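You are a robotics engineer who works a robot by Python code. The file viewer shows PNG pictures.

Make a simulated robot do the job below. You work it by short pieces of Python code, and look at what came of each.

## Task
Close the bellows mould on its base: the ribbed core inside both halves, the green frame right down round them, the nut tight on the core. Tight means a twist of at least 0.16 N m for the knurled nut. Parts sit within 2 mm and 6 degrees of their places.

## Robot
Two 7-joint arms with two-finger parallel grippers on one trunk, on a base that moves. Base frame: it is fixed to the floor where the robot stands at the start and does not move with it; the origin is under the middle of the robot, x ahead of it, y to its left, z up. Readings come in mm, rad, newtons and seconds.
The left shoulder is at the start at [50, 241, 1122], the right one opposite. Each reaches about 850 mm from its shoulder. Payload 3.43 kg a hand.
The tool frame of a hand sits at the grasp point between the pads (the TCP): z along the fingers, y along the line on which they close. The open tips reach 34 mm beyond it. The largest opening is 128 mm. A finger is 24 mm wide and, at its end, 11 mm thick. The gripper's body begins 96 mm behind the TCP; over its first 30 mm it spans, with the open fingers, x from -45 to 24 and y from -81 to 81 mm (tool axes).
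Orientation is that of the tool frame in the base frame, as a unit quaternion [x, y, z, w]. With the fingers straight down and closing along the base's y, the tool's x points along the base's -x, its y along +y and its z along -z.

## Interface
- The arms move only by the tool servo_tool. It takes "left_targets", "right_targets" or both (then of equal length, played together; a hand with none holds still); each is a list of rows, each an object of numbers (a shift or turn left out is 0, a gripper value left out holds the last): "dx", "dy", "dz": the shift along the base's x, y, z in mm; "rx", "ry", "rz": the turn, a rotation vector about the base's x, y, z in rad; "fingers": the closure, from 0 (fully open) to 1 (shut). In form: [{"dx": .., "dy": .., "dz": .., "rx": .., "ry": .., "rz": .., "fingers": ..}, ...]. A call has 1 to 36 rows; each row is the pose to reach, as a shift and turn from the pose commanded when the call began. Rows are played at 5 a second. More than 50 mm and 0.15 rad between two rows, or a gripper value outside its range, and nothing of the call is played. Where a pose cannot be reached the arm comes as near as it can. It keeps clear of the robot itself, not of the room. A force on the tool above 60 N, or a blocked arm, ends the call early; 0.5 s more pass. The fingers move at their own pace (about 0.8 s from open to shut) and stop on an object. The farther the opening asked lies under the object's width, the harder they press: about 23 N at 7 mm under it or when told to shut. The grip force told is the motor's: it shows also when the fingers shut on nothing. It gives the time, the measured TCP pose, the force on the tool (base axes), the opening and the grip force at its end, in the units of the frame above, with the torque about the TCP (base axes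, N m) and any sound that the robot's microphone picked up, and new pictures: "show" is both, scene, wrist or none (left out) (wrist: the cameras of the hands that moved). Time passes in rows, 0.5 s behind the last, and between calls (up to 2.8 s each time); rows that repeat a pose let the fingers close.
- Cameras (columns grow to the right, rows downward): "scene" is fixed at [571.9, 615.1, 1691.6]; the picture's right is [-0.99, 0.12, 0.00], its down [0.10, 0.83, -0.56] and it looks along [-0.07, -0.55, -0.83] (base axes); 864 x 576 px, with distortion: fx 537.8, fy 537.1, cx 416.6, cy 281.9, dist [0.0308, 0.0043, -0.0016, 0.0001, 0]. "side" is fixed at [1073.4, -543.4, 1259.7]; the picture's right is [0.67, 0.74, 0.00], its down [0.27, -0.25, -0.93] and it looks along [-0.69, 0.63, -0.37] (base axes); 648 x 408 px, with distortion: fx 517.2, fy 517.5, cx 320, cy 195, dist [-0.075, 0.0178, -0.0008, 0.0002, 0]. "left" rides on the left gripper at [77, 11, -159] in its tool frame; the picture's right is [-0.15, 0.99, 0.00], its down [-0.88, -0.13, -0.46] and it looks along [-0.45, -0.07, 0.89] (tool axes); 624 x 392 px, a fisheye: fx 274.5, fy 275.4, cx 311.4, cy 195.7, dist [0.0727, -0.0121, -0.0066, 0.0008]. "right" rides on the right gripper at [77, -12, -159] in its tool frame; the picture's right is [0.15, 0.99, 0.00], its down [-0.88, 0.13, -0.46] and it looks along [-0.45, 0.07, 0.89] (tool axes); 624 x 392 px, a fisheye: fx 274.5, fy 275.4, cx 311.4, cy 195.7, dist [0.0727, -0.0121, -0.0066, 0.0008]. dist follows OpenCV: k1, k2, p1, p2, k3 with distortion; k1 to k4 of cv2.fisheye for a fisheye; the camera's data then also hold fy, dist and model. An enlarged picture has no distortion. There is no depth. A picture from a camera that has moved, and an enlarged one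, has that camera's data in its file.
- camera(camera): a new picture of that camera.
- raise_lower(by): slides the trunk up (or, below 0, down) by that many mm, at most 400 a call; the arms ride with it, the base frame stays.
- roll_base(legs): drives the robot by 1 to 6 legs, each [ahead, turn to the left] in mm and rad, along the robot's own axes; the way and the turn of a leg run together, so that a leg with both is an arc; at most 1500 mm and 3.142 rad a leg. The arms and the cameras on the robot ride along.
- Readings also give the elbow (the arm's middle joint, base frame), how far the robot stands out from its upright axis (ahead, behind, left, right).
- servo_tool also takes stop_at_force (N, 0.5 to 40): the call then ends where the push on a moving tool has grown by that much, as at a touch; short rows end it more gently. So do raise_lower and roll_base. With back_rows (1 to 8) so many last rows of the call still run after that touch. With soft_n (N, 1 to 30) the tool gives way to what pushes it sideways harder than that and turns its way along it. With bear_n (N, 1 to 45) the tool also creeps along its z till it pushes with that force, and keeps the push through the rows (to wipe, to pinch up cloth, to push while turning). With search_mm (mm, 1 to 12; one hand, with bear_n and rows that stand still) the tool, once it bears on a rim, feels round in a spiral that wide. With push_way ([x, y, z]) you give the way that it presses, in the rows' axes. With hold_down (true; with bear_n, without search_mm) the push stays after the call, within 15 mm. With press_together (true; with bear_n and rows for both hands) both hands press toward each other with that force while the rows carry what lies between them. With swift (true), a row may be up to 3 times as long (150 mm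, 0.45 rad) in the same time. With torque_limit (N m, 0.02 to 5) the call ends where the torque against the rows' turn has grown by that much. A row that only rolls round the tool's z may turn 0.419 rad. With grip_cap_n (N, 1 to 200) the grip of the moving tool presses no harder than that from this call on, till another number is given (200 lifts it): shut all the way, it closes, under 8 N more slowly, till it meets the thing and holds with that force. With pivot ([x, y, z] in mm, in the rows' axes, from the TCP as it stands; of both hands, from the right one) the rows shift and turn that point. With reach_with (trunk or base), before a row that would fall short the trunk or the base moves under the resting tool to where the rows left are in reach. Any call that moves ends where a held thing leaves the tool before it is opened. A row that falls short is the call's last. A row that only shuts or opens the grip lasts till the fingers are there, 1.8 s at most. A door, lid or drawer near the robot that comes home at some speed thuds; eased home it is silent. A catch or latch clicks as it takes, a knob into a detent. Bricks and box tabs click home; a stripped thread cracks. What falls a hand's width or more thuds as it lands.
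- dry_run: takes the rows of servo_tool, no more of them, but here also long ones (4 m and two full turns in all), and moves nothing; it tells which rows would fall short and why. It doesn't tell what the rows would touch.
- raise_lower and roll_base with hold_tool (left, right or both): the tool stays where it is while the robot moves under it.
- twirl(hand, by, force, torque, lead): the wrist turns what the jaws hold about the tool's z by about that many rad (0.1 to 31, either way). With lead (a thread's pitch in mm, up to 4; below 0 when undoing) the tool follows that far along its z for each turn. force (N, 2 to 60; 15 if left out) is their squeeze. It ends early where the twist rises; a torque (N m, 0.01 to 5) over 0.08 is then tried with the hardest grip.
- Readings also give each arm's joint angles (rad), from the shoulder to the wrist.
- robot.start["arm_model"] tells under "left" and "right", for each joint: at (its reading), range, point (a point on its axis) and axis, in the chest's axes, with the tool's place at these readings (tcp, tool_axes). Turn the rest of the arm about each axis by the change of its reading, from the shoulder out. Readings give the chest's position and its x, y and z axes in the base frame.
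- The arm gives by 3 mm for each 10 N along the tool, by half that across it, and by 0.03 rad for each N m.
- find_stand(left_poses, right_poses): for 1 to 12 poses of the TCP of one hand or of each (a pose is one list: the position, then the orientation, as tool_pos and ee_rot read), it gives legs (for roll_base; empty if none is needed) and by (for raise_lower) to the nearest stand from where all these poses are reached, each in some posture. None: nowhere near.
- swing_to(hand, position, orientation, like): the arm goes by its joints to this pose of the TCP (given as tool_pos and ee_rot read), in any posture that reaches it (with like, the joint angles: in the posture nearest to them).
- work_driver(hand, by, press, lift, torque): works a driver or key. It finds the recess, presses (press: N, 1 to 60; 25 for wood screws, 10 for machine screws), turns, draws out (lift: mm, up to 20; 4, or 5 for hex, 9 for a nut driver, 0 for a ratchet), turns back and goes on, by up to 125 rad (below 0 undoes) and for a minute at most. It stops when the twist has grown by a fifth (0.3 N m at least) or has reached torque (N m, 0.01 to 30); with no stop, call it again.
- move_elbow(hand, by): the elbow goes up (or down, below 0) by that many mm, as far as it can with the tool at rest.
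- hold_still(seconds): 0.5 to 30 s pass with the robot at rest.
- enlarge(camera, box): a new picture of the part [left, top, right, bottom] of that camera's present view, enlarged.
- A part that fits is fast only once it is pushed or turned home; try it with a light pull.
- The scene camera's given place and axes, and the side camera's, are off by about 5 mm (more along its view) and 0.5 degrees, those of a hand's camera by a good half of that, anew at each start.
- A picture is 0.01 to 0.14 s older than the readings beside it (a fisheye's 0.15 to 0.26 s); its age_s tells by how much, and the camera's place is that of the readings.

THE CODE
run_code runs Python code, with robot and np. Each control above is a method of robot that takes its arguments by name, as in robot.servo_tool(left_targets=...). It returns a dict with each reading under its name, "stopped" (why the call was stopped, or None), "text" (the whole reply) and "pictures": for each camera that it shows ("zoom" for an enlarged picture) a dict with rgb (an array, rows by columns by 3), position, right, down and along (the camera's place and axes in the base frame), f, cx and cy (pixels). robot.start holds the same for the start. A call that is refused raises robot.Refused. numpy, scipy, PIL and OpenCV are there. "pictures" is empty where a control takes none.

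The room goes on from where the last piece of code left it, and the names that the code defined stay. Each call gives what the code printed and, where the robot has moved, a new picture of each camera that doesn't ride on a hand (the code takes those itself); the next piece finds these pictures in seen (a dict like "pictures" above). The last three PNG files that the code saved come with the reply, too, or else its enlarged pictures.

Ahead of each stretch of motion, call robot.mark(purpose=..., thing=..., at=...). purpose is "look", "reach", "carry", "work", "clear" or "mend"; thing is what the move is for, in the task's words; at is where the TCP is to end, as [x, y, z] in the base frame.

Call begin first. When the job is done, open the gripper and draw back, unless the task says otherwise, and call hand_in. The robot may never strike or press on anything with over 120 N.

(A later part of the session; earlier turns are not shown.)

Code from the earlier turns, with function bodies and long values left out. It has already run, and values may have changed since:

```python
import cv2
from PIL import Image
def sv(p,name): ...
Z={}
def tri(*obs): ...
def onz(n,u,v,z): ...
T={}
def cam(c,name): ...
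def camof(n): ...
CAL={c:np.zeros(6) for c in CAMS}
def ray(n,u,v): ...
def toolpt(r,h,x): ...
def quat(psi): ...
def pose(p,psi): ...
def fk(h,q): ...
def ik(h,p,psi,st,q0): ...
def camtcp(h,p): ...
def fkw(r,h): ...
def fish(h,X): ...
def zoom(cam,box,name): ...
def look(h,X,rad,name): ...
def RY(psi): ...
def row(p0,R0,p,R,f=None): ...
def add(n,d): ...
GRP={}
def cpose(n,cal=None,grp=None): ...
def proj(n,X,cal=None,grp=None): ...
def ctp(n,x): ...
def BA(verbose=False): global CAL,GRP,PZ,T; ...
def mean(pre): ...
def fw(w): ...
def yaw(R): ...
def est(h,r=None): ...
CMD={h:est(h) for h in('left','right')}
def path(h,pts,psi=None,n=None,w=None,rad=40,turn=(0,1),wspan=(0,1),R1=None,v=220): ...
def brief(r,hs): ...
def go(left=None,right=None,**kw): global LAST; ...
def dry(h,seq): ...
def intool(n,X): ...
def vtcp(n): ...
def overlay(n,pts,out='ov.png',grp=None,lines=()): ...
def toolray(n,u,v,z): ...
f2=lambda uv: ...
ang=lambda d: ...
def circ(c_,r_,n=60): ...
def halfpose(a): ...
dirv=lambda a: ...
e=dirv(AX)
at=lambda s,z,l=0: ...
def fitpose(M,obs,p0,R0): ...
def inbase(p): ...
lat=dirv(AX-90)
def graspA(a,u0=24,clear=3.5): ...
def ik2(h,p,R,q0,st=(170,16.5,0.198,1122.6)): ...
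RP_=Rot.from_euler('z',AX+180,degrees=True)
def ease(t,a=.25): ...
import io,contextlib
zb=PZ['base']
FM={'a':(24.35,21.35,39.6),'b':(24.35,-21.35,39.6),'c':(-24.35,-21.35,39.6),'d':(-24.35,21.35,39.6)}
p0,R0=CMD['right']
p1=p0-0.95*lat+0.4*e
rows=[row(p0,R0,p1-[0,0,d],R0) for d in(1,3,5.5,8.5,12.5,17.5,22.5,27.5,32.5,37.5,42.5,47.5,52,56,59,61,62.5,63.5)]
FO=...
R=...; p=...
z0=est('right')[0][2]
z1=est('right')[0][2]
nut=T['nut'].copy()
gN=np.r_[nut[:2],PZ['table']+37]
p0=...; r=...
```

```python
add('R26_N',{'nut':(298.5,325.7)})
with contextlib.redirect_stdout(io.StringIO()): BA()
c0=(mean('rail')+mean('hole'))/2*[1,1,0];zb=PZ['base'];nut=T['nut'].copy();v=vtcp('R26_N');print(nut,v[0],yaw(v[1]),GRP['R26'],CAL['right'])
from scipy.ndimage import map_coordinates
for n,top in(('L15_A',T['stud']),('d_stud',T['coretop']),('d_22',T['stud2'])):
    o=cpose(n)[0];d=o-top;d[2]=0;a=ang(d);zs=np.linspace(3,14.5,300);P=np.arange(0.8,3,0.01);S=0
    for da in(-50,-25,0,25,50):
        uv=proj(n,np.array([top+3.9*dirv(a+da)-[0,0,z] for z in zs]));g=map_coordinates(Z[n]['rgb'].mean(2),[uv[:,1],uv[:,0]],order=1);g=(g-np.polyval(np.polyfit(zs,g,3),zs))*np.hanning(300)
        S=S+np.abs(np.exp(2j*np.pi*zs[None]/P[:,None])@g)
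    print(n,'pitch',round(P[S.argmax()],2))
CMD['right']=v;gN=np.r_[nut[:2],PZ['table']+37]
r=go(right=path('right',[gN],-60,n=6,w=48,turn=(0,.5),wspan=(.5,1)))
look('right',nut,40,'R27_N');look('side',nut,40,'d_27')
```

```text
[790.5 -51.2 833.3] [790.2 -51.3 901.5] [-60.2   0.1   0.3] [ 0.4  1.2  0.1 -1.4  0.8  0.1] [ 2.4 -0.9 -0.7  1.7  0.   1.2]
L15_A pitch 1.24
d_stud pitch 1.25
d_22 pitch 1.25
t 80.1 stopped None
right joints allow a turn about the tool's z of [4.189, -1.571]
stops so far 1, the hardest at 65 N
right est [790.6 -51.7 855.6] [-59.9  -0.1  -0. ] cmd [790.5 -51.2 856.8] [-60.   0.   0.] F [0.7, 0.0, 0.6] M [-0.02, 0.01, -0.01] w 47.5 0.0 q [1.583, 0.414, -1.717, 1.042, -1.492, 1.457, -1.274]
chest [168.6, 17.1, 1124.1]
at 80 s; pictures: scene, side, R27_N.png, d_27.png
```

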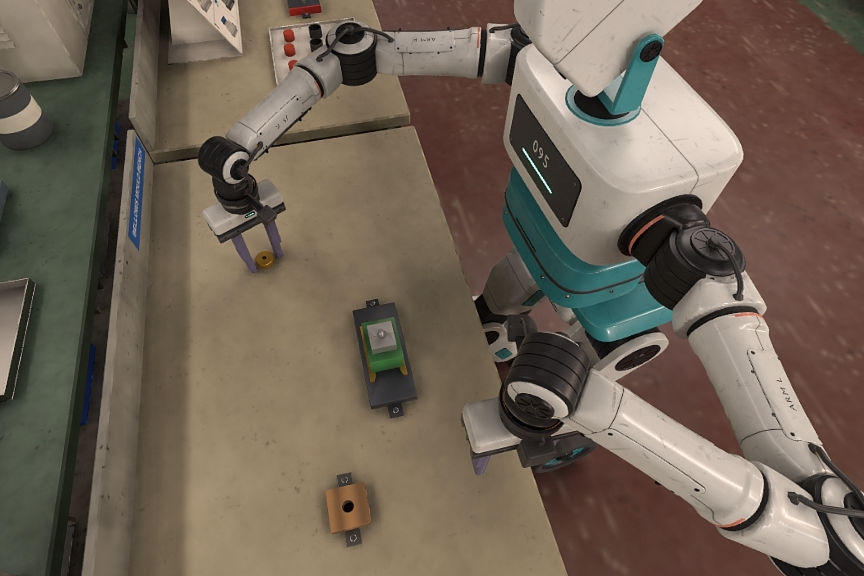

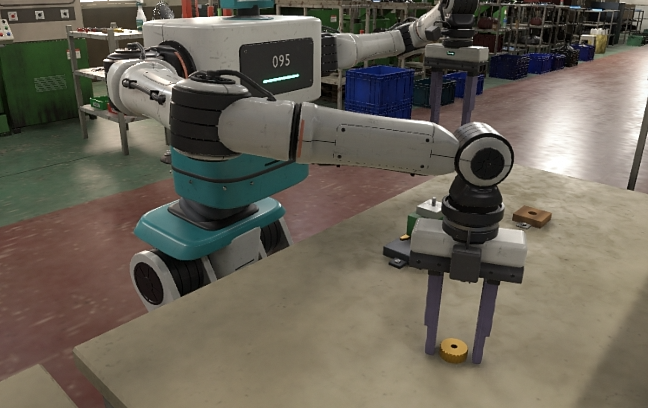

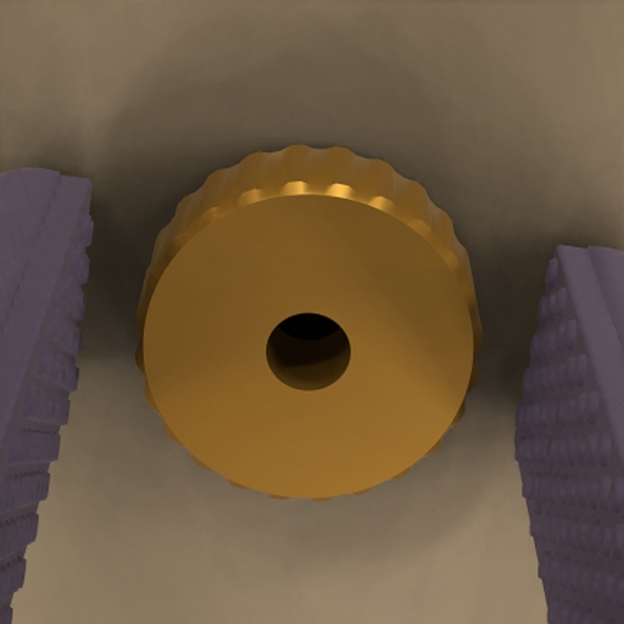

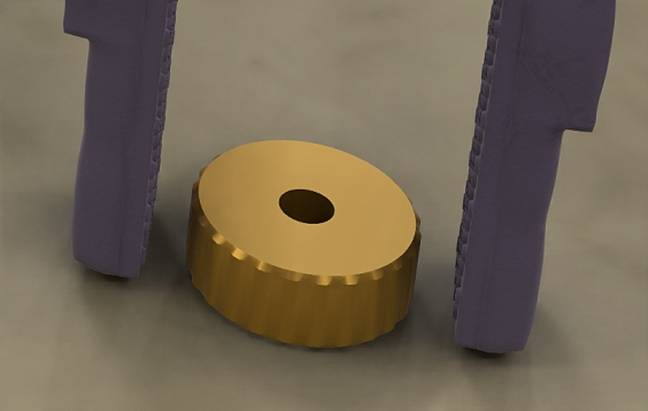

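```python
add('R27_N',{'nut':(308.5,351.5)})
with contextlib.redirect_stdout(io.StringIO()): BA()
nut=T['nut'].copy();v=vtcp('R27_N');print(nut,PZ['table'],v[0],intool('R27_N',nut),GRP['R27'])
look('scene',nut,40,'s_27')
F=[[v[0]+v[1].apply([x,s*y,34]) for x,y in[(10,23.8),(-10,23.8),(-10,34.8),(10,34.8)]] for s in(-1,1)]
for n in('d_27','s_27','R27_N'): overlay(n,[nut],n+'_ov.png',lines=F+[circ(nut-[0,0,14],18)])
```

```text
[790.7 -51.4 833.3] 819.7325176537232 [790.6 -52.  855.8] [ 0.6  0.4 22.5] [-0.2 -0.3 -0.   0.4 -0.3 -0. ]
at 80 s; pictures: d_27_ov.png, s_27_ov.png, R27_N_ov.png
```

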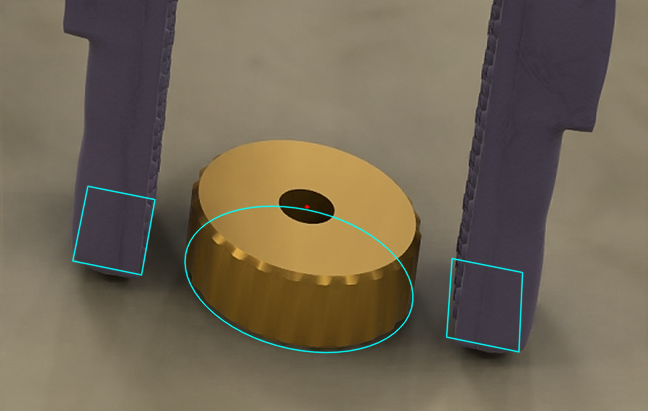

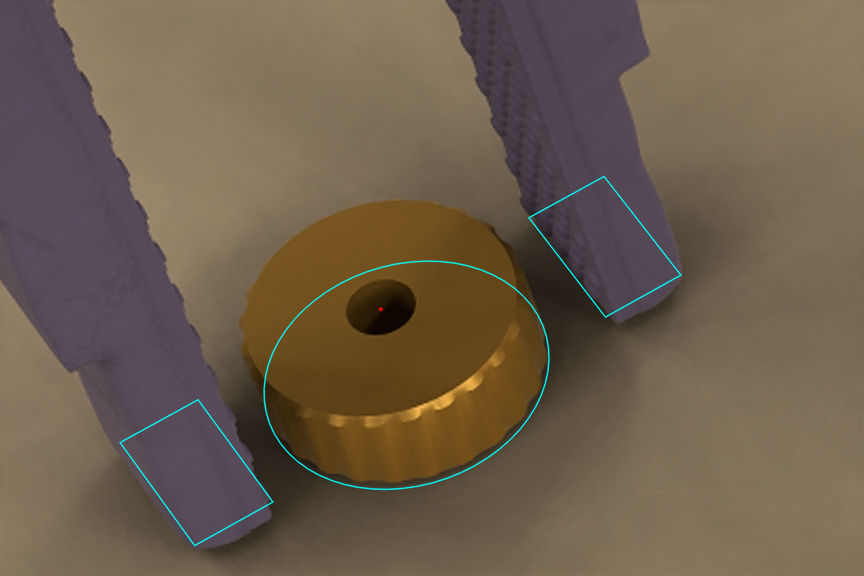

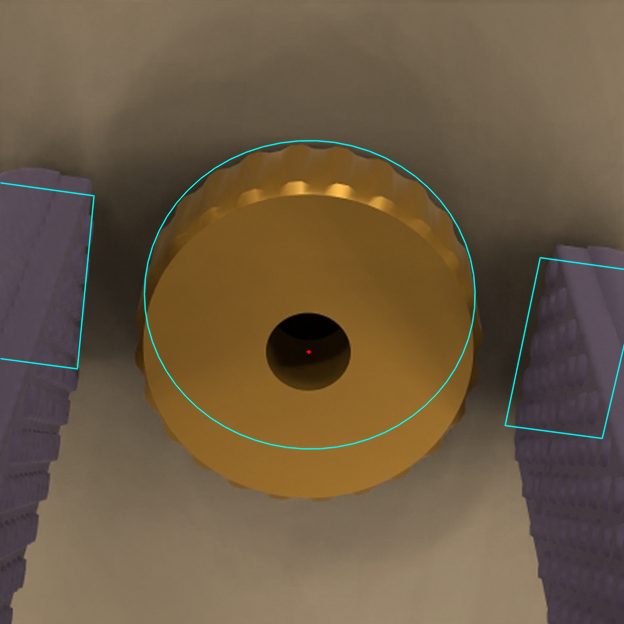

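```python
CMD['right']=(v[0],CMD['right'][1]);gN=np.r_[nut[:2],857.0]
r=go(right=[row(*CMD['right'],gN,CMD['right'][1],1.0)]*3)
stud=T['stud2'].copy();print(stud)
if 32<r['right_grip_width']<38 and r['right_grasp_force']>15:
    robot.mark(purpose='carry',thing='knurled nut',at=(stud+[0,0,36]).tolist())
    r=go(right=path('right',[gN+[0,0,70],stud+[0,0,80],stud+[0,0,44]],-56,n=17,rad=22))
    look('right',stud,55,'R28_N');look('side',stud,35,'d_28');look('scene',stud,40,'s_28')
```

```text
t 81.3 stopped None
right joints allow a turn about the tool's z of [4.189, -1.745]
stops so far 1, the hardest at 65 N
right est [791.  -50.1 856.7] [-59.9  -0.1  -0.1] cmd [790.7 -51.4 857. ] [-60.   0.   0.] F [-0.4, 0.4, 0.6] M [0.0, -0.01, 0.0] w 34.6 22.8 q [1.585, 0.408, -1.716, 1.037, -1.491, 1.461, -1.274]
chest [168.7, 17.1, 1124.1]
[576.5 183.7 912.9]
t 85.0 stopped None
right joints allow a turn about the tool's z of [3.84, -2.269]
stops so far 1, the hardest at 65 N
right est [576.8 184.7 957.9] [-56.1   0.1  -0. ] cmd [576.5 183.7 956.9] [-56.   0.   0.] F [0.4, -0.7, -1.2] M [-0.03, -0.01, -0.01] w 34.6 22.7 q [1.778, -0.047, -1.607, 1.319, -1.356, 1.574, -0.599]
chest [168.7, 17.1, 1124.6]
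at 85 s; pictures: scene, side, R28_N.png, d_28.png, s_28.png
```

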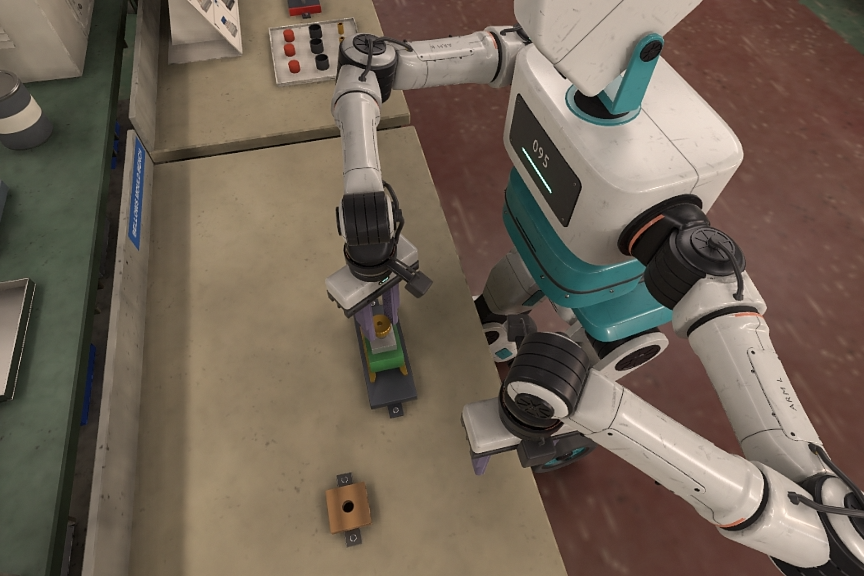

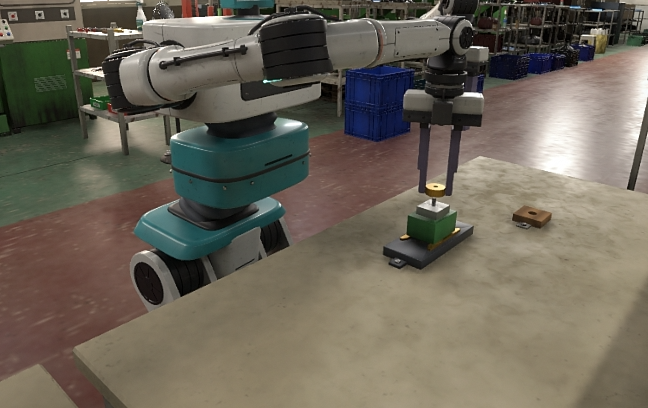

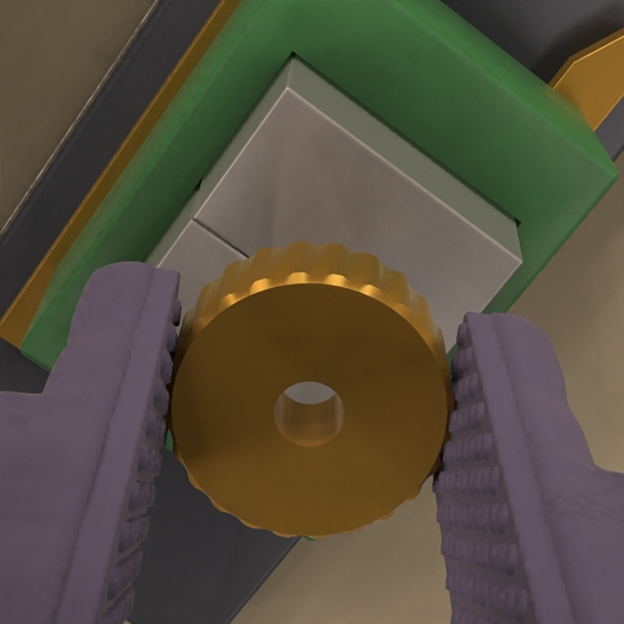

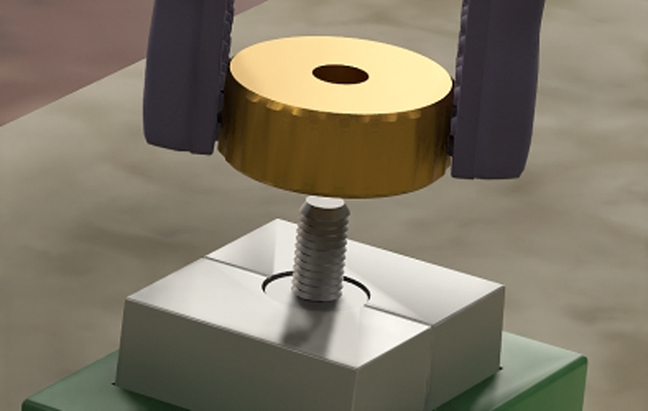

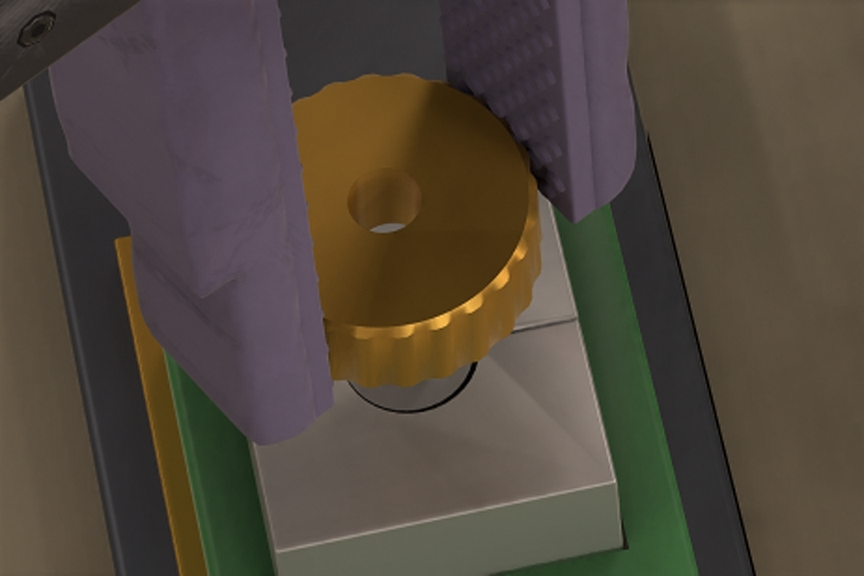

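```python
np.set_printoptions(precision=2)
N,eN=tri(('d_28',340,74),('s_28',384.5,201));S,eS=tri(('d_28',325.5,202),('s_26',396.5,160));S2,e2=tri(('d_24',331,59.5),('s_24',396.5,160))
print(N,eN,S,eS,S2,e2,N-S)
M3,_=tri(('d_28',277,219),('s_28',614,481));M4,_=tri(('d_28',505,285),('s_28',276,552))
dl=(onz('R28_N',287,87,M3[2])-M3+onz('R28_N',522,262,M4[2])-M4)/2
print(dl,onz('R28_N',309,414,N[2])-dl-S,toolray('R28_N',309,414,23.7))
```

```text
[577.06 183.64 934.6 ] [0.1, 0.1] [576.51 183.78 912.84] [0.0, 0.0] [576.49 183.77 912.84] [0.1, 0.1] [ 0.56 -0.14 21.76]
[0.15 0.58 0.  ] [ 0.71 -0.82 21.76] [-0.8  0.5 23.7]
at 85 s; pictures: none, as the robot has not moved
```

```python
np.set_printoptions(precision=1)
p0,R0=CMD['right'];p1=p0+[-0.6,0.3,0]
r=go(right=[row(p0,R0,p1-[0,0,d],R0) for d in(2,4.5,6.5,8,9,10,11,12,13)],stop_at_force=4)
look('right',stud,55,'R29_N');look('side',stud,35,'d_29');look('scene',stud,40,'s_29')
```

```text
t 87.2 stopped None
right joints allow a turn about the tool's z of [3.84, -2.269]
stops so far 1, the hardest at 65 N
right est [575.4 185.7 944.2] [-56.1   0.    0. ] cmd [575.9 184.  943.9] [-56.   0.   0.] F [0.1, -0.3, -1.4] M [-0.03, 0.03, -0.03] w 34.6 23.2 q [1.758, -0.047, -1.623, 1.332, -1.374, 1.553, -0.592]
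chest [168.6, 17.1, 1124.6]
at 87 s; pictures: scene, side, R29_N.png, d_29.png, s_29.png
```

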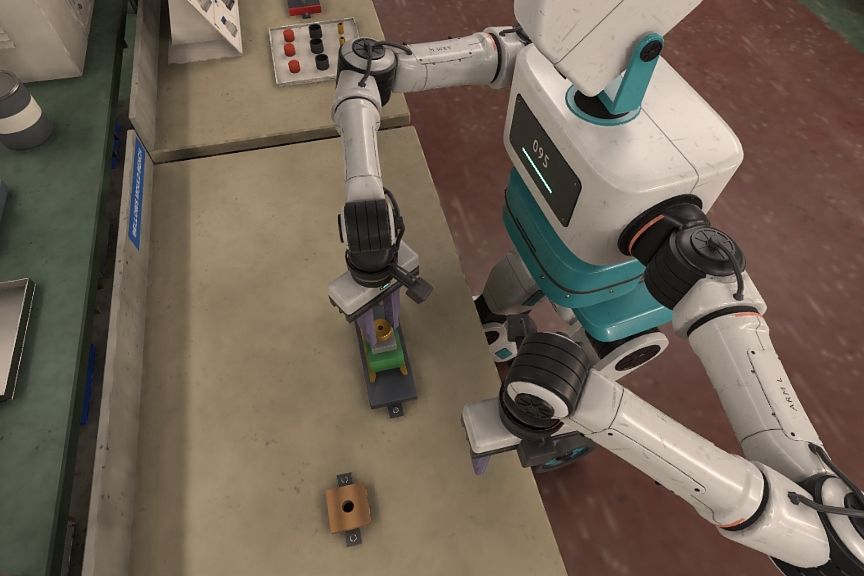

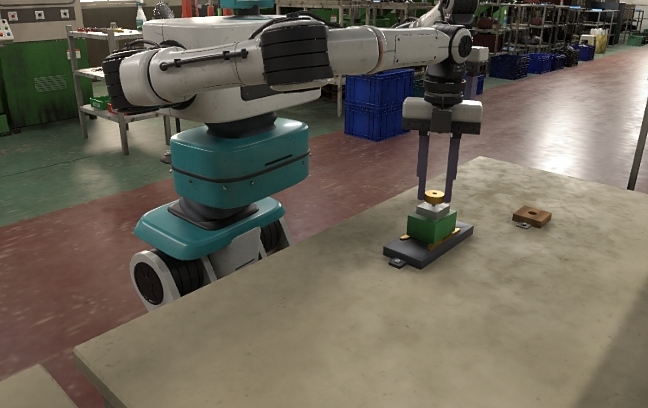

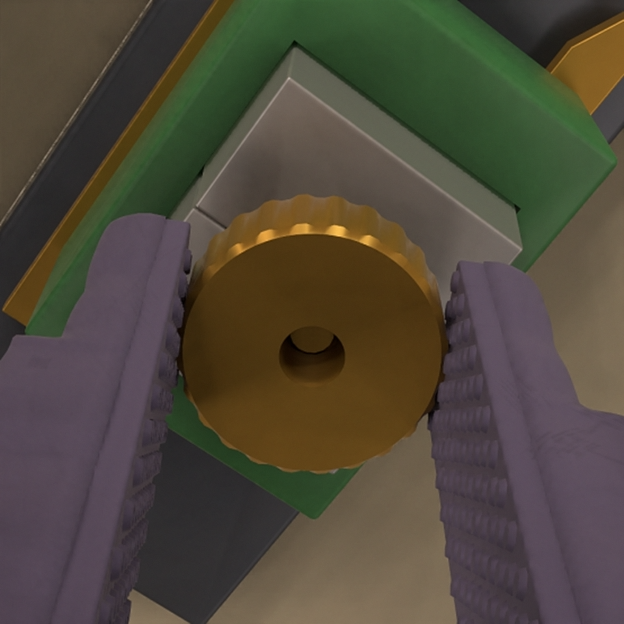

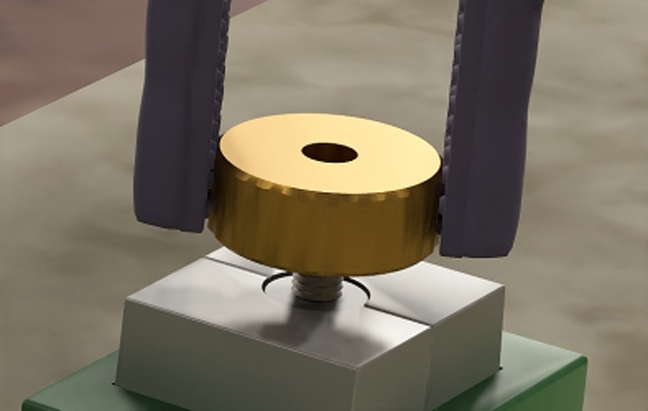

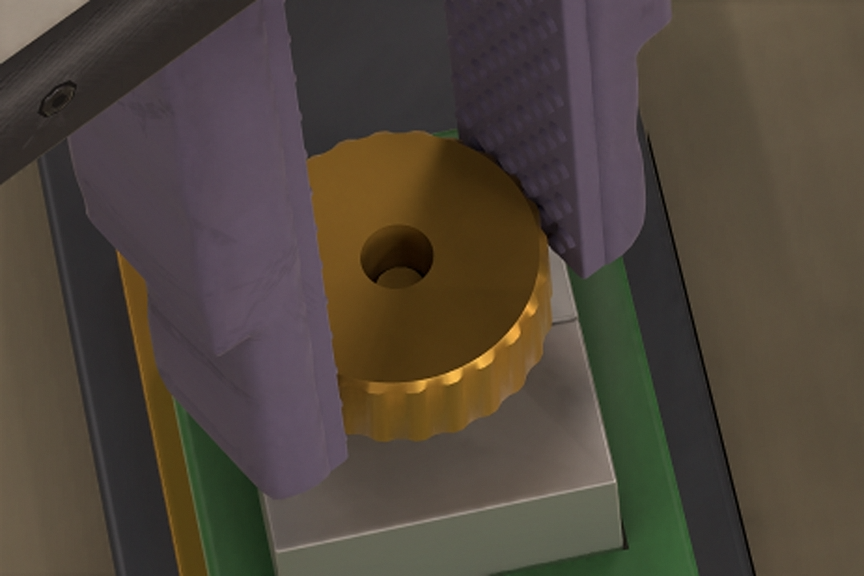

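```python
p0,R0=CMD['right']
r=go(right=[row(p0,R0,p0-[0,0,d],R0) for d in np.arange(1,12.1,1)],stop_at_force=3.5)
look('right',stud,55,'R30_N');look('side',stud,35,'d_30');look('scene',stud,40,'s_30')
```

```text
t 89.2 stopped stopped in row 8 (right hand): the force on the tool changed by as much as was asked; the commanded pose now lies on the row's line, as far along as the tool got
right joints allow a turn about the tool's z of [3.665, -2.269]
stops so far 1, the hardest at 65 N
stopped in row 8 (right hand) the force on the tool changed by as much as was asked; the commanded pose now lies on the row's line, as far along as the tool got
right est [575.5 185.1 940. ] [-56.    0.1   0.1] cmd [575.5 185.1 940. ] [-56.    0.1   0.1] F [-0.1, -0.1, 0.0] M [-0.04, -0.04, -0.01] w 34.6 22.9 q [1.752, -0.047, -1.628, 1.335, -1.379, 1.548, -0.59]
chest [168.6, 17.1, 1124.5]
at 89 s; pictures: scene, side, R30_N.png, d_30.png, s_30.png
```

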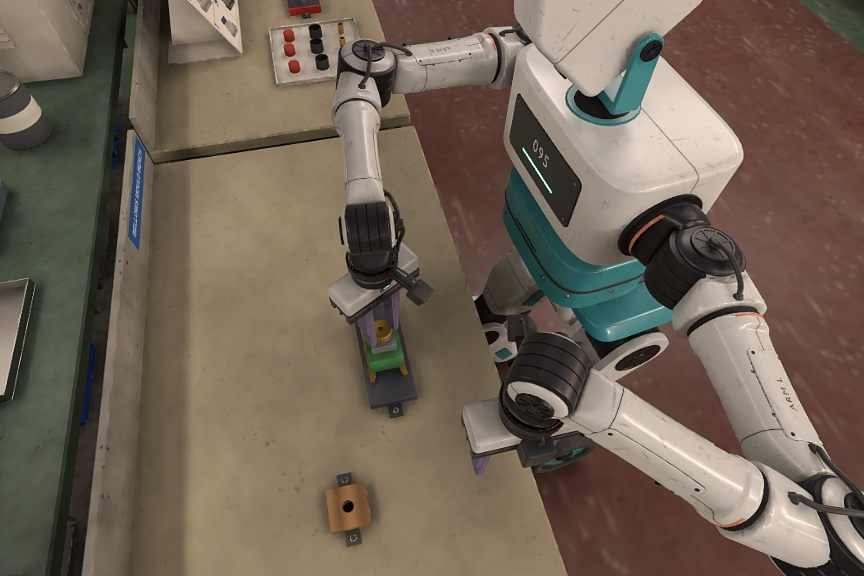

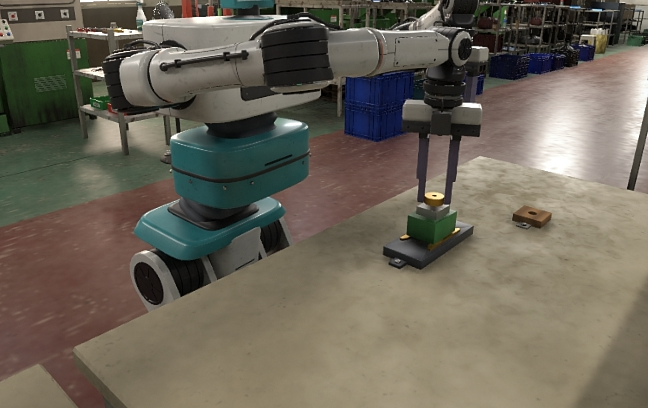

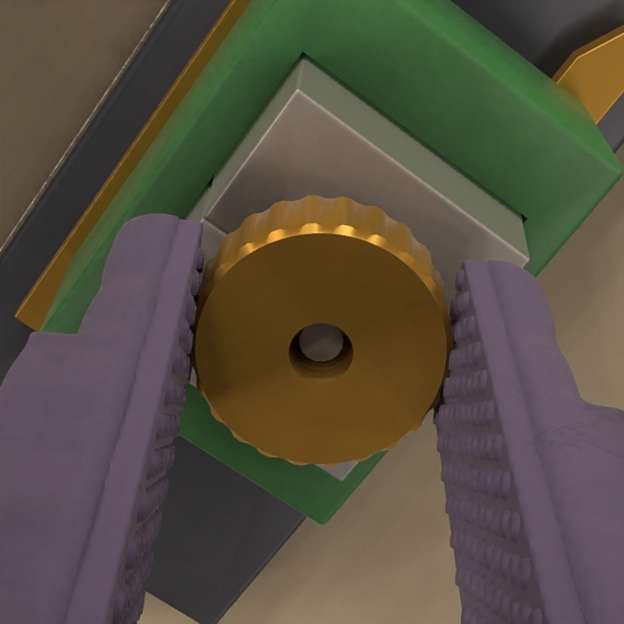

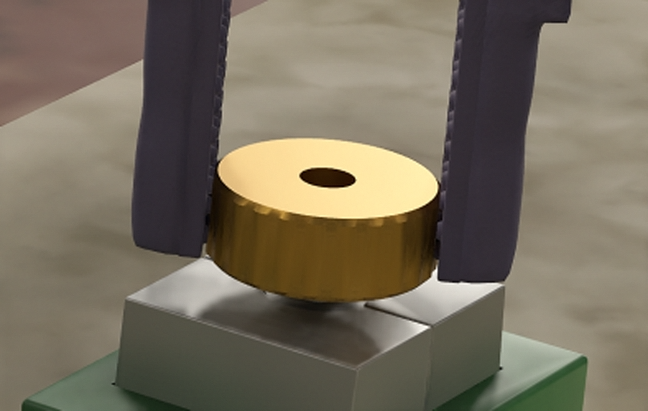

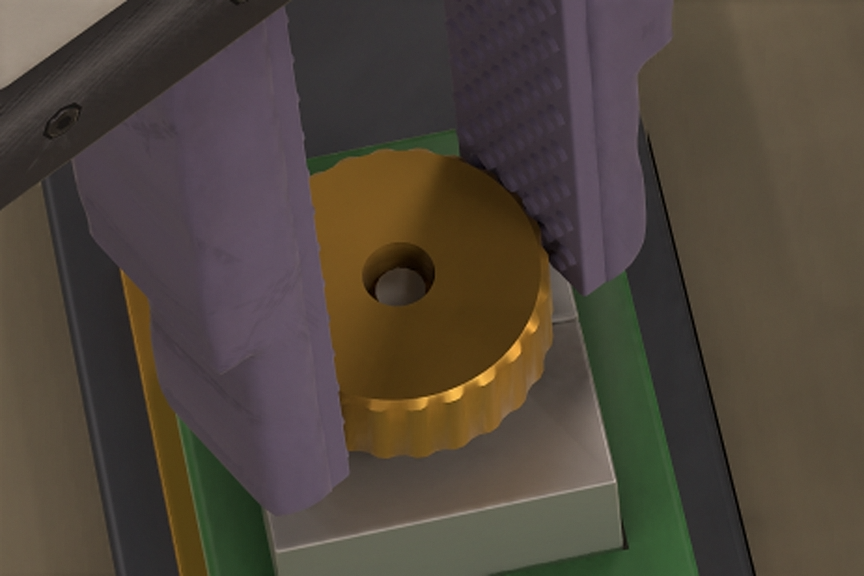

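```python
print(tri(('d_30',327.5,177.5),('s_30',398.5,274)))
robot.mark(purpose='work',thing='knurled nut',at=[576.5,183.8,934])
r=robot.twirl(hand='right',by=9.4,force=15,torque=0.24,lead=1.25);LAST=r;print(r['text'])
look('right',stud,55,'R31_N');look('side',stud,35,'d_31');look('scene',stud,40,'s_31')
```

```text
(array([576.4, 183.8, 917. ]), [0.1, 0.1])
t: 108.9
left_tool_pos: [430.5, 429.9, 1010.0]
left_ee_rot: [0.741, -0.671, 0.002, 0.002]
left_contact_force: [-0.2, 0.0, 0.2]
left_mean force: [-0.26, 0.14, 0.25]
left_torque: [-0.02, 0.01, 0.01]
left_grip_width: 65.7
left_grasp_force: 0.1
left_joint angles: [1.674, 1.377, -1.246, 2.124, -1.318, 1.916, -0.876]
left_elbow: [189.7, 572.5, 1138.1]
right_tool_pos: [577.0, 184.7, 938.3]
right_ee_rot: [0.889, -0.459, -0.005, 0.001]
right_contact_force: [-0.6, -0.1, -0.3]
right_mean force: [-0.14, 0.13, 0.02]
right_torque: [0.0, 0.01, -0.01]
right_grip_width: 54.1
right_grasp_force: 0.1
right_joint angles: [1.836, -0.056, -1.742, 1.326, -1.258, 1.459, 2.496]
right_elbow: [554.7, -114.2, 1200.4]
trunk travel left (down, up): [-295.0, 106.0]
robot x, y, heading: [169.8, 17.4, 0.198]
stands out: [503.0, 280.0, 607.0, 295.0]
chest position: [168.6, 17.1, 1124.6]
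chest axes: [[0.9802, 0.198, 0.0], [-0.198, 0.9802, 0.0], [0.0, 0.0, 1.0]]
stops so far: 1, the hardest at 65 N
fingers rolled: 9.407
strokes: 4
at 109 s; pictures: scene, side, R31_N.png, d_31.png, s_31.png
```

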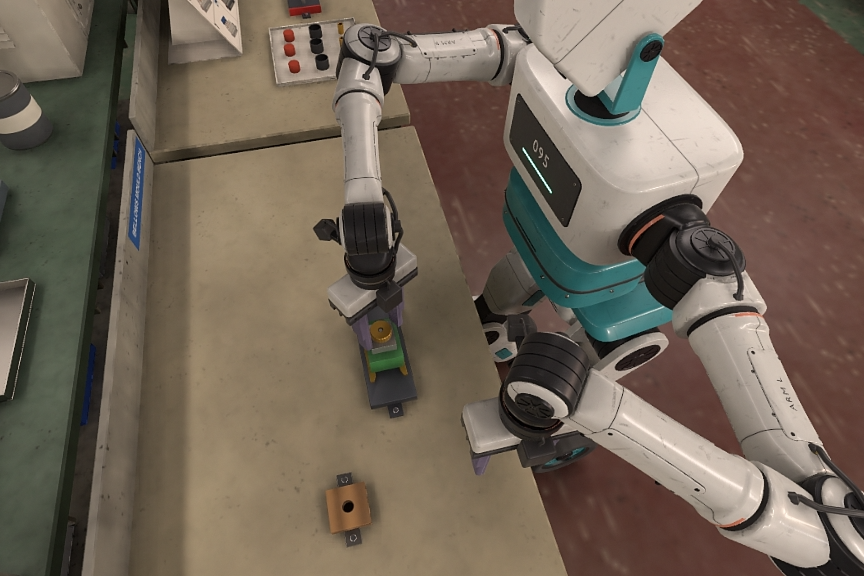

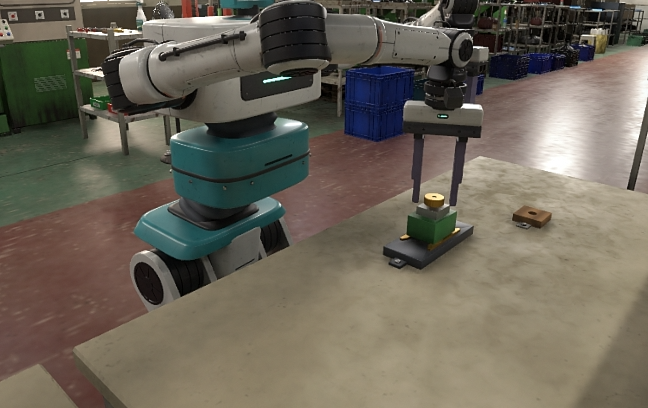

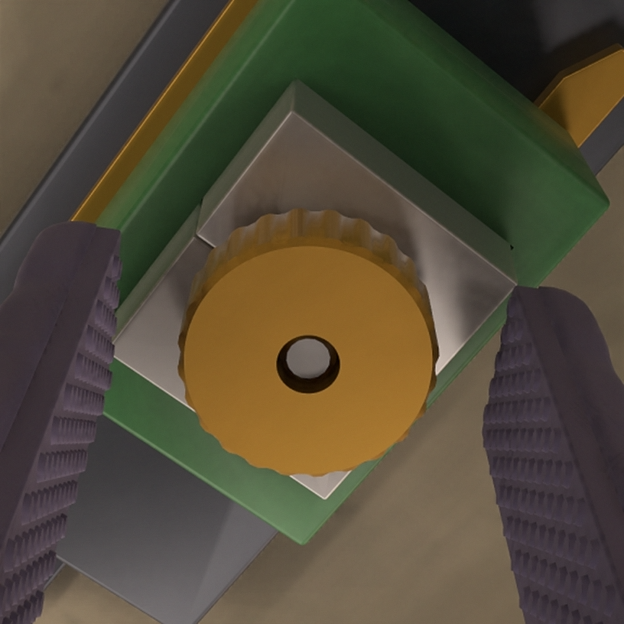

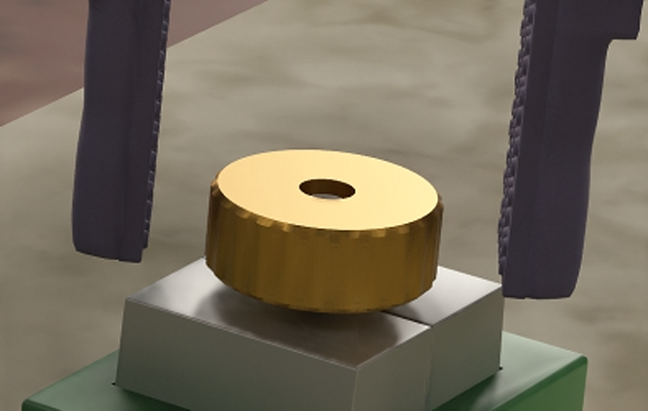

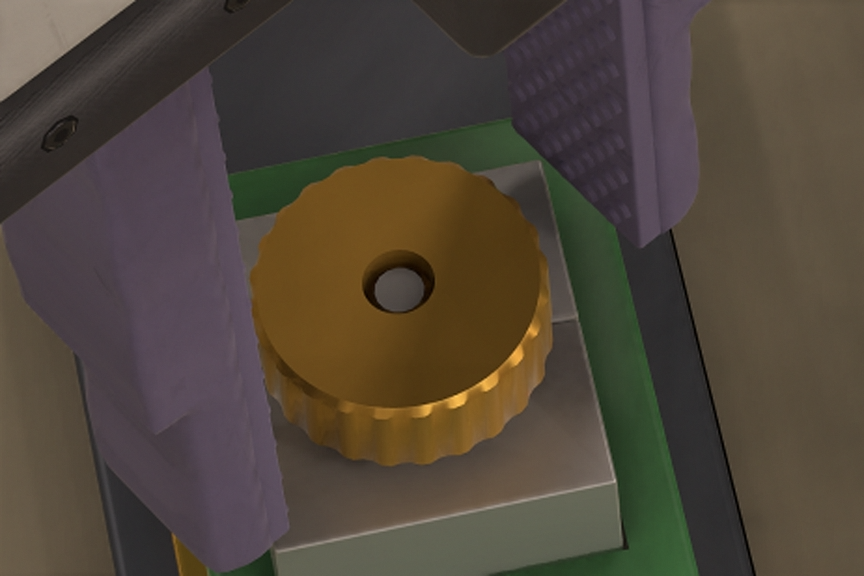

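```python
print(tri(('d_31',327,189),('s_31',398.5,281.5)))
robot.mark(purpose='work',thing='knurled nut',at=[576.5,183.8,934])
r=robot.twirl(hand='right',by=29,force=15,torque=0.24,lead=1.25);LAST=r;print(r['text'])
look('right',stud,55,'R32_N');look('side',stud,35,'d_32');look('scene',stud,40,'s_32')
```

```text
(array([576.6, 183.8, 915.1]), [0.0, 0.0])
t: 153.7
left_tool_pos: [430.4, 430.0, 1010.0]
left_ee_rot: [0.741, -0.671, 0.002, 0.002]
left_contact_force: [0.3, -0.2, -1.0]
left_mean force: [-0.04, -0.28, 0.17]
left_torque: [0.05, -0.01, -0.04]
left_grip_width: 65.7
left_grasp_force: 0.1
left_joint angles: [1.674, 1.377, -1.246, 2.124, -1.318, 1.916, -0.876]
left_elbow: [189.7, 572.5, 1138.1]
right_tool_pos: [576.3, 184.3, 938.0]
right_ee_rot: [0.991, -0.135, -0.002, -0.003]
right_contact_force: [-0.5, -0.4, -0.1]
right_mean force: [0.23, 0.08, 0.38]
right_torque: [0.01, 0.0, -0.02]
right_grip_width: 52.9
right_grasp_force: 0.1
right_joint angles: [1.737, -0.042, -1.618, 1.339, -1.393, 1.552, 1.843]
right_elbow: [558.1, -115.1, 1171.9]
trunk travel left (down, up): [-295.0, 106.0]
robot x, y, heading: [169.8, 17.4, 0.198]
stands out: [529.0, 280.0, 607.0, 294.0]
chest position: [168.6, 17.1, 1124.6]
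chest axes: [[0.9802, 0.198, 0.0], [-0.198, 0.9802, 0.0], [0.0, 0.0, 1.0]]
stops so far: 1, the hardest at 65 N
fingers rolled: 15.568
strokes: 7
stopped: the twist at the wrist rose to the torque asked for
at 154 s; pictures: scene, side, R32_N.png, d_32.png, s_32.png
```

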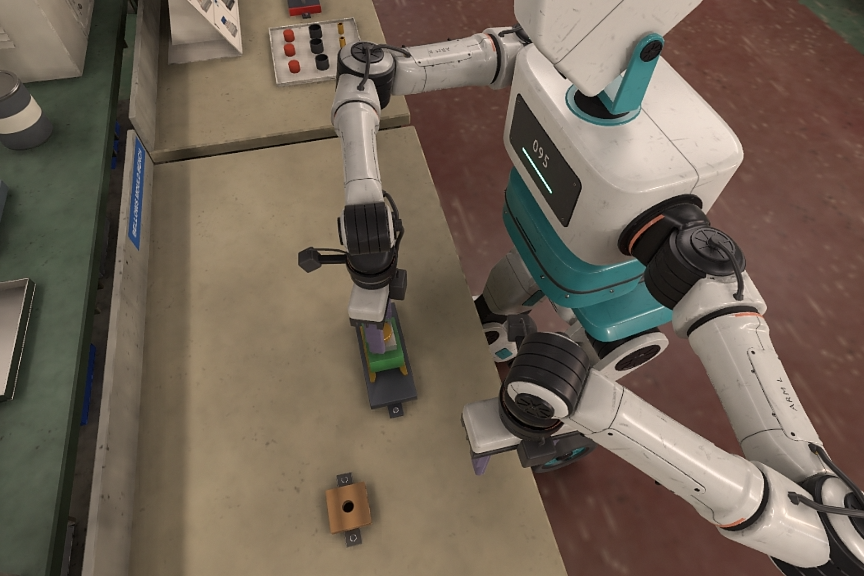

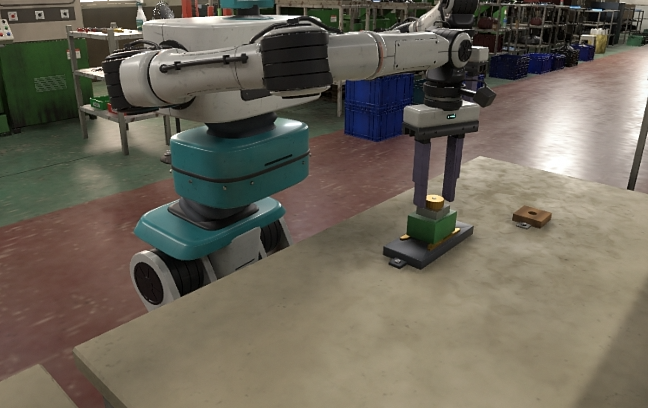

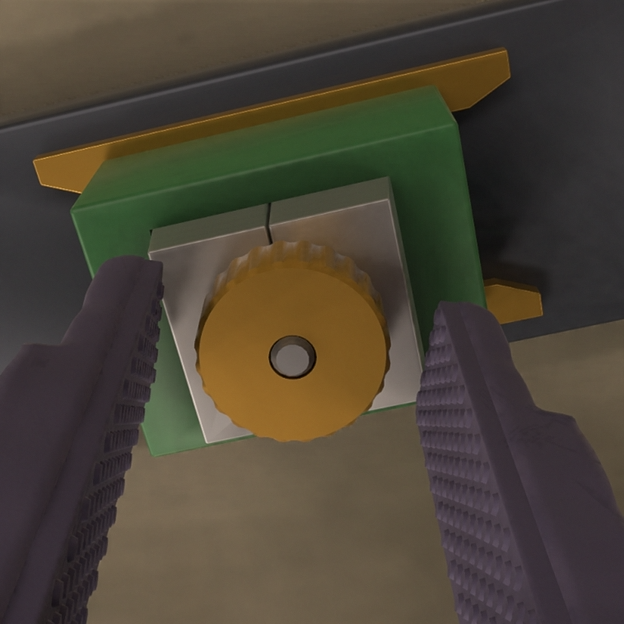

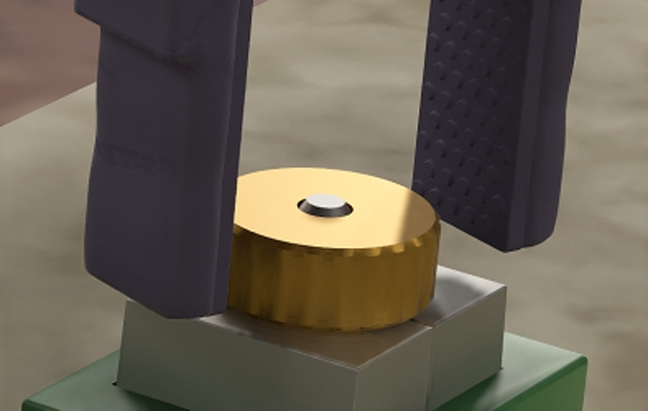

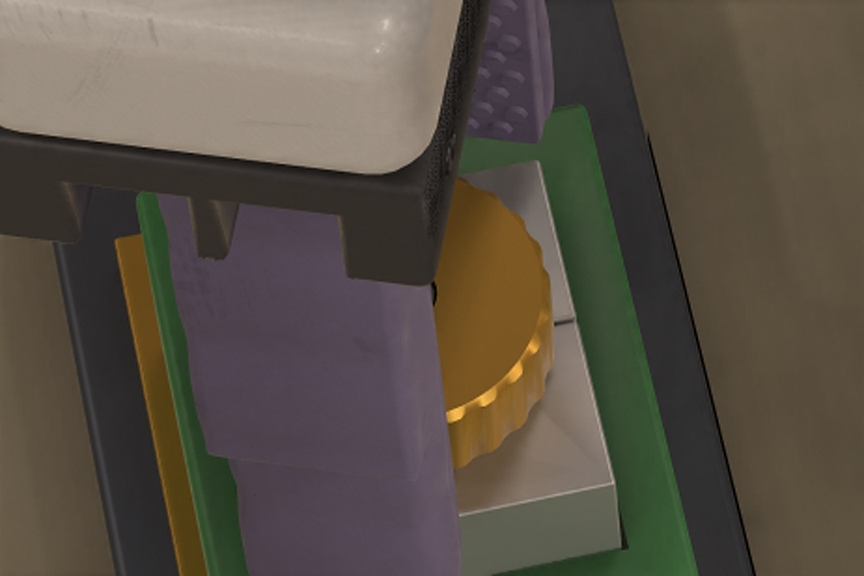

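```python
np.set_printoptions(precision=2)
look('side',stud-[0,0,10],24,'d_32b');look('right',stud-[0,0,8],28,'R32_b')
o,d=ray('d_32',325,206.5);t=np.linalg.lstsq(d[:2,None],(S-o)[:2],rcond=None)[0];Nt=o+d*t;print('nut top',Nt,'stud',S,'halves',M3,M4,'base',zb)
overlay('d_32b',[], 'd_32b_ov.png',lines=[circ(Nt,17.2),circ(Nt-[0,0,13.2],18),circ(np.r_[Nt[:2],(M3[2]+M4[2])/2],18)])
for n in('d_32b','d_32b_ov'):
    im=np.array(Image.open(n+'.png')).astype(float);im=np.clip((im/255)**0.7*255*1.1,0,255).astype(np.uint8)
    Image.fromarray(cv2.resize(im,None,fx=2,fy=2,interpolation=cv2.INTER_CUBIC)).save(n+'.png')
```

```text
nut top [576.46 183.75 912.09] stud [576.51 183.78 912.84] halves [553.33 204.43 897.34] [594.5  208.8  897.42] base 837.1042735004462
at 154 s; pictures: R32_b.png, d_32b.png, d_32b_ov.png
```

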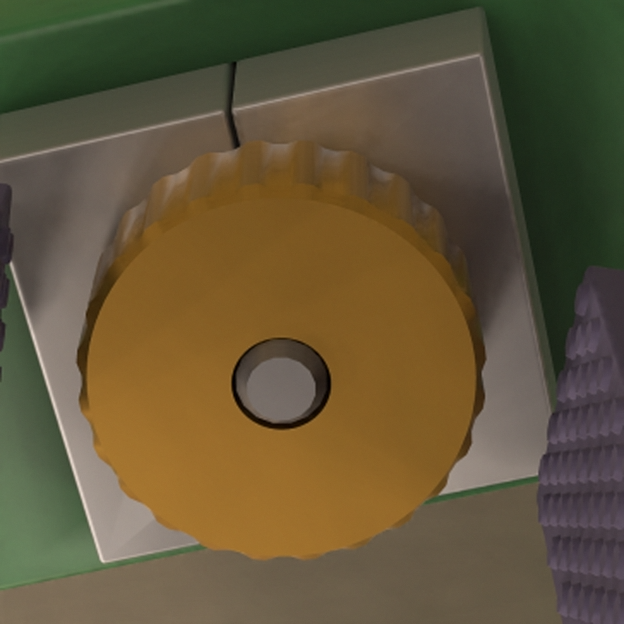

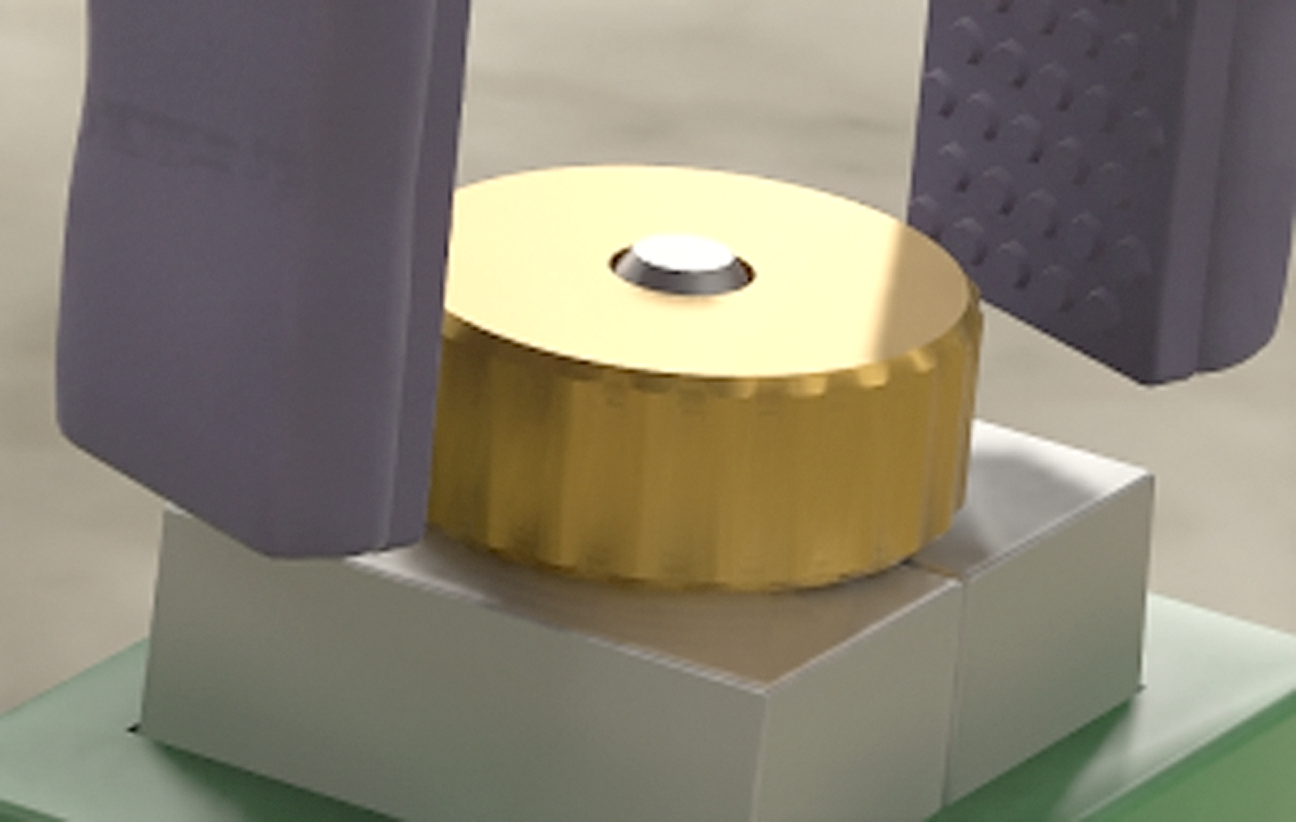

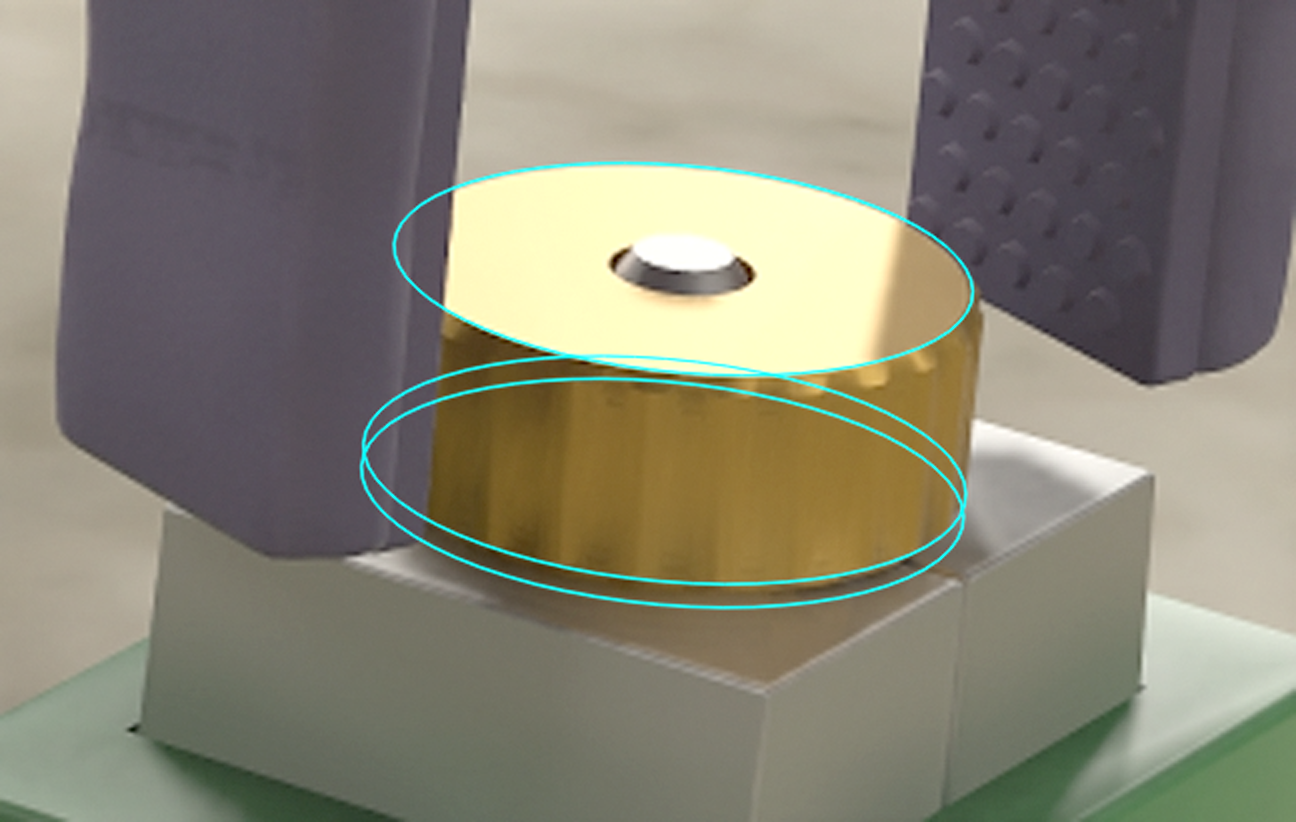

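```python
def onaxis(n,u,v,P):
    o,d=ray(n,u,v);t=np.linalg.lstsq(d[:2,None],(P-o)[:2],rcond=None)[0];return o+d*t
print('stud',onaxis('d_7',337.5,42.5,T['stud']),'shoulder',onaxis('d_7',331.5,107,T['stud']))
print('stud length',onaxis('d_stud',329,92.5,T['coretop'])[2]-onaxis('d_stud',312,195.5,T['coretop'])[2])
Nc=onz('R28_N',309,414,N[2]);rr=np.linalg.norm(onz('R28_N',309,381.5,N[2])-Nc)
for h_ in(13.5,14,14.5,15):print(h_,rr,np.linalg.norm((onz('R28_N',310,404,N[2]-h_)-Nc)[:2]),np.linalg.norm((onz('s_28',390,223,N[2]-h_)-N)[:2]))
```

```text
stud [576.68 183.91 913.07] shoulder [576.69 183.92 896.52]
stud length 16.21278972329185
13.5 4.341094025443261 4.426179481937628 4.5579143057376585
14 4.341094025443261 4.639913923781966 4.839443972318635
14.5 4.341094025443261 4.853653061206613 5.121031525042498
15 4.341094025443261 5.067396300042983 5.402667912823531
at 154 s; pictures: none, as the robot has not moved
```

```python
np.set_printoptions(precision=1)
CMD['right']=est('right');p0=CMD['right'][0]
robot.mark(purpose='clear',thing='knurled nut',at=[545,40,1050])
r=go(right=path('right',[p0+[0,0,75],[545,40,1050]],n=10,rad=30,w=128,wspan=(.4,1)))
look('side',at(0,870),60,'d_33');look('scene',at(0,865),60,'s_33')
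```

```text
t 156.1 stopped None
right joints allow a turn about the tool's z of [1.92, -4.887]
stops so far 1, the hardest at 65 N
right est [ 544.5   40.1 1049.1] [164.6  -0.4  -0.2] cmd [ 545.   40. 1050.] [164.6  -0.3  -0.3] F [-0.6, -0.1, 1.3] M [0.0, 0.01, 0.01] w 128.1 0.0 q [1.915, 0.401, -1.438, 1.815, -1.189, 1.738, 1.937]
chest [168.6, 17.1, 1124.6]
at 156 s; pictures: scene, side, d_33.png, s_33.png
```

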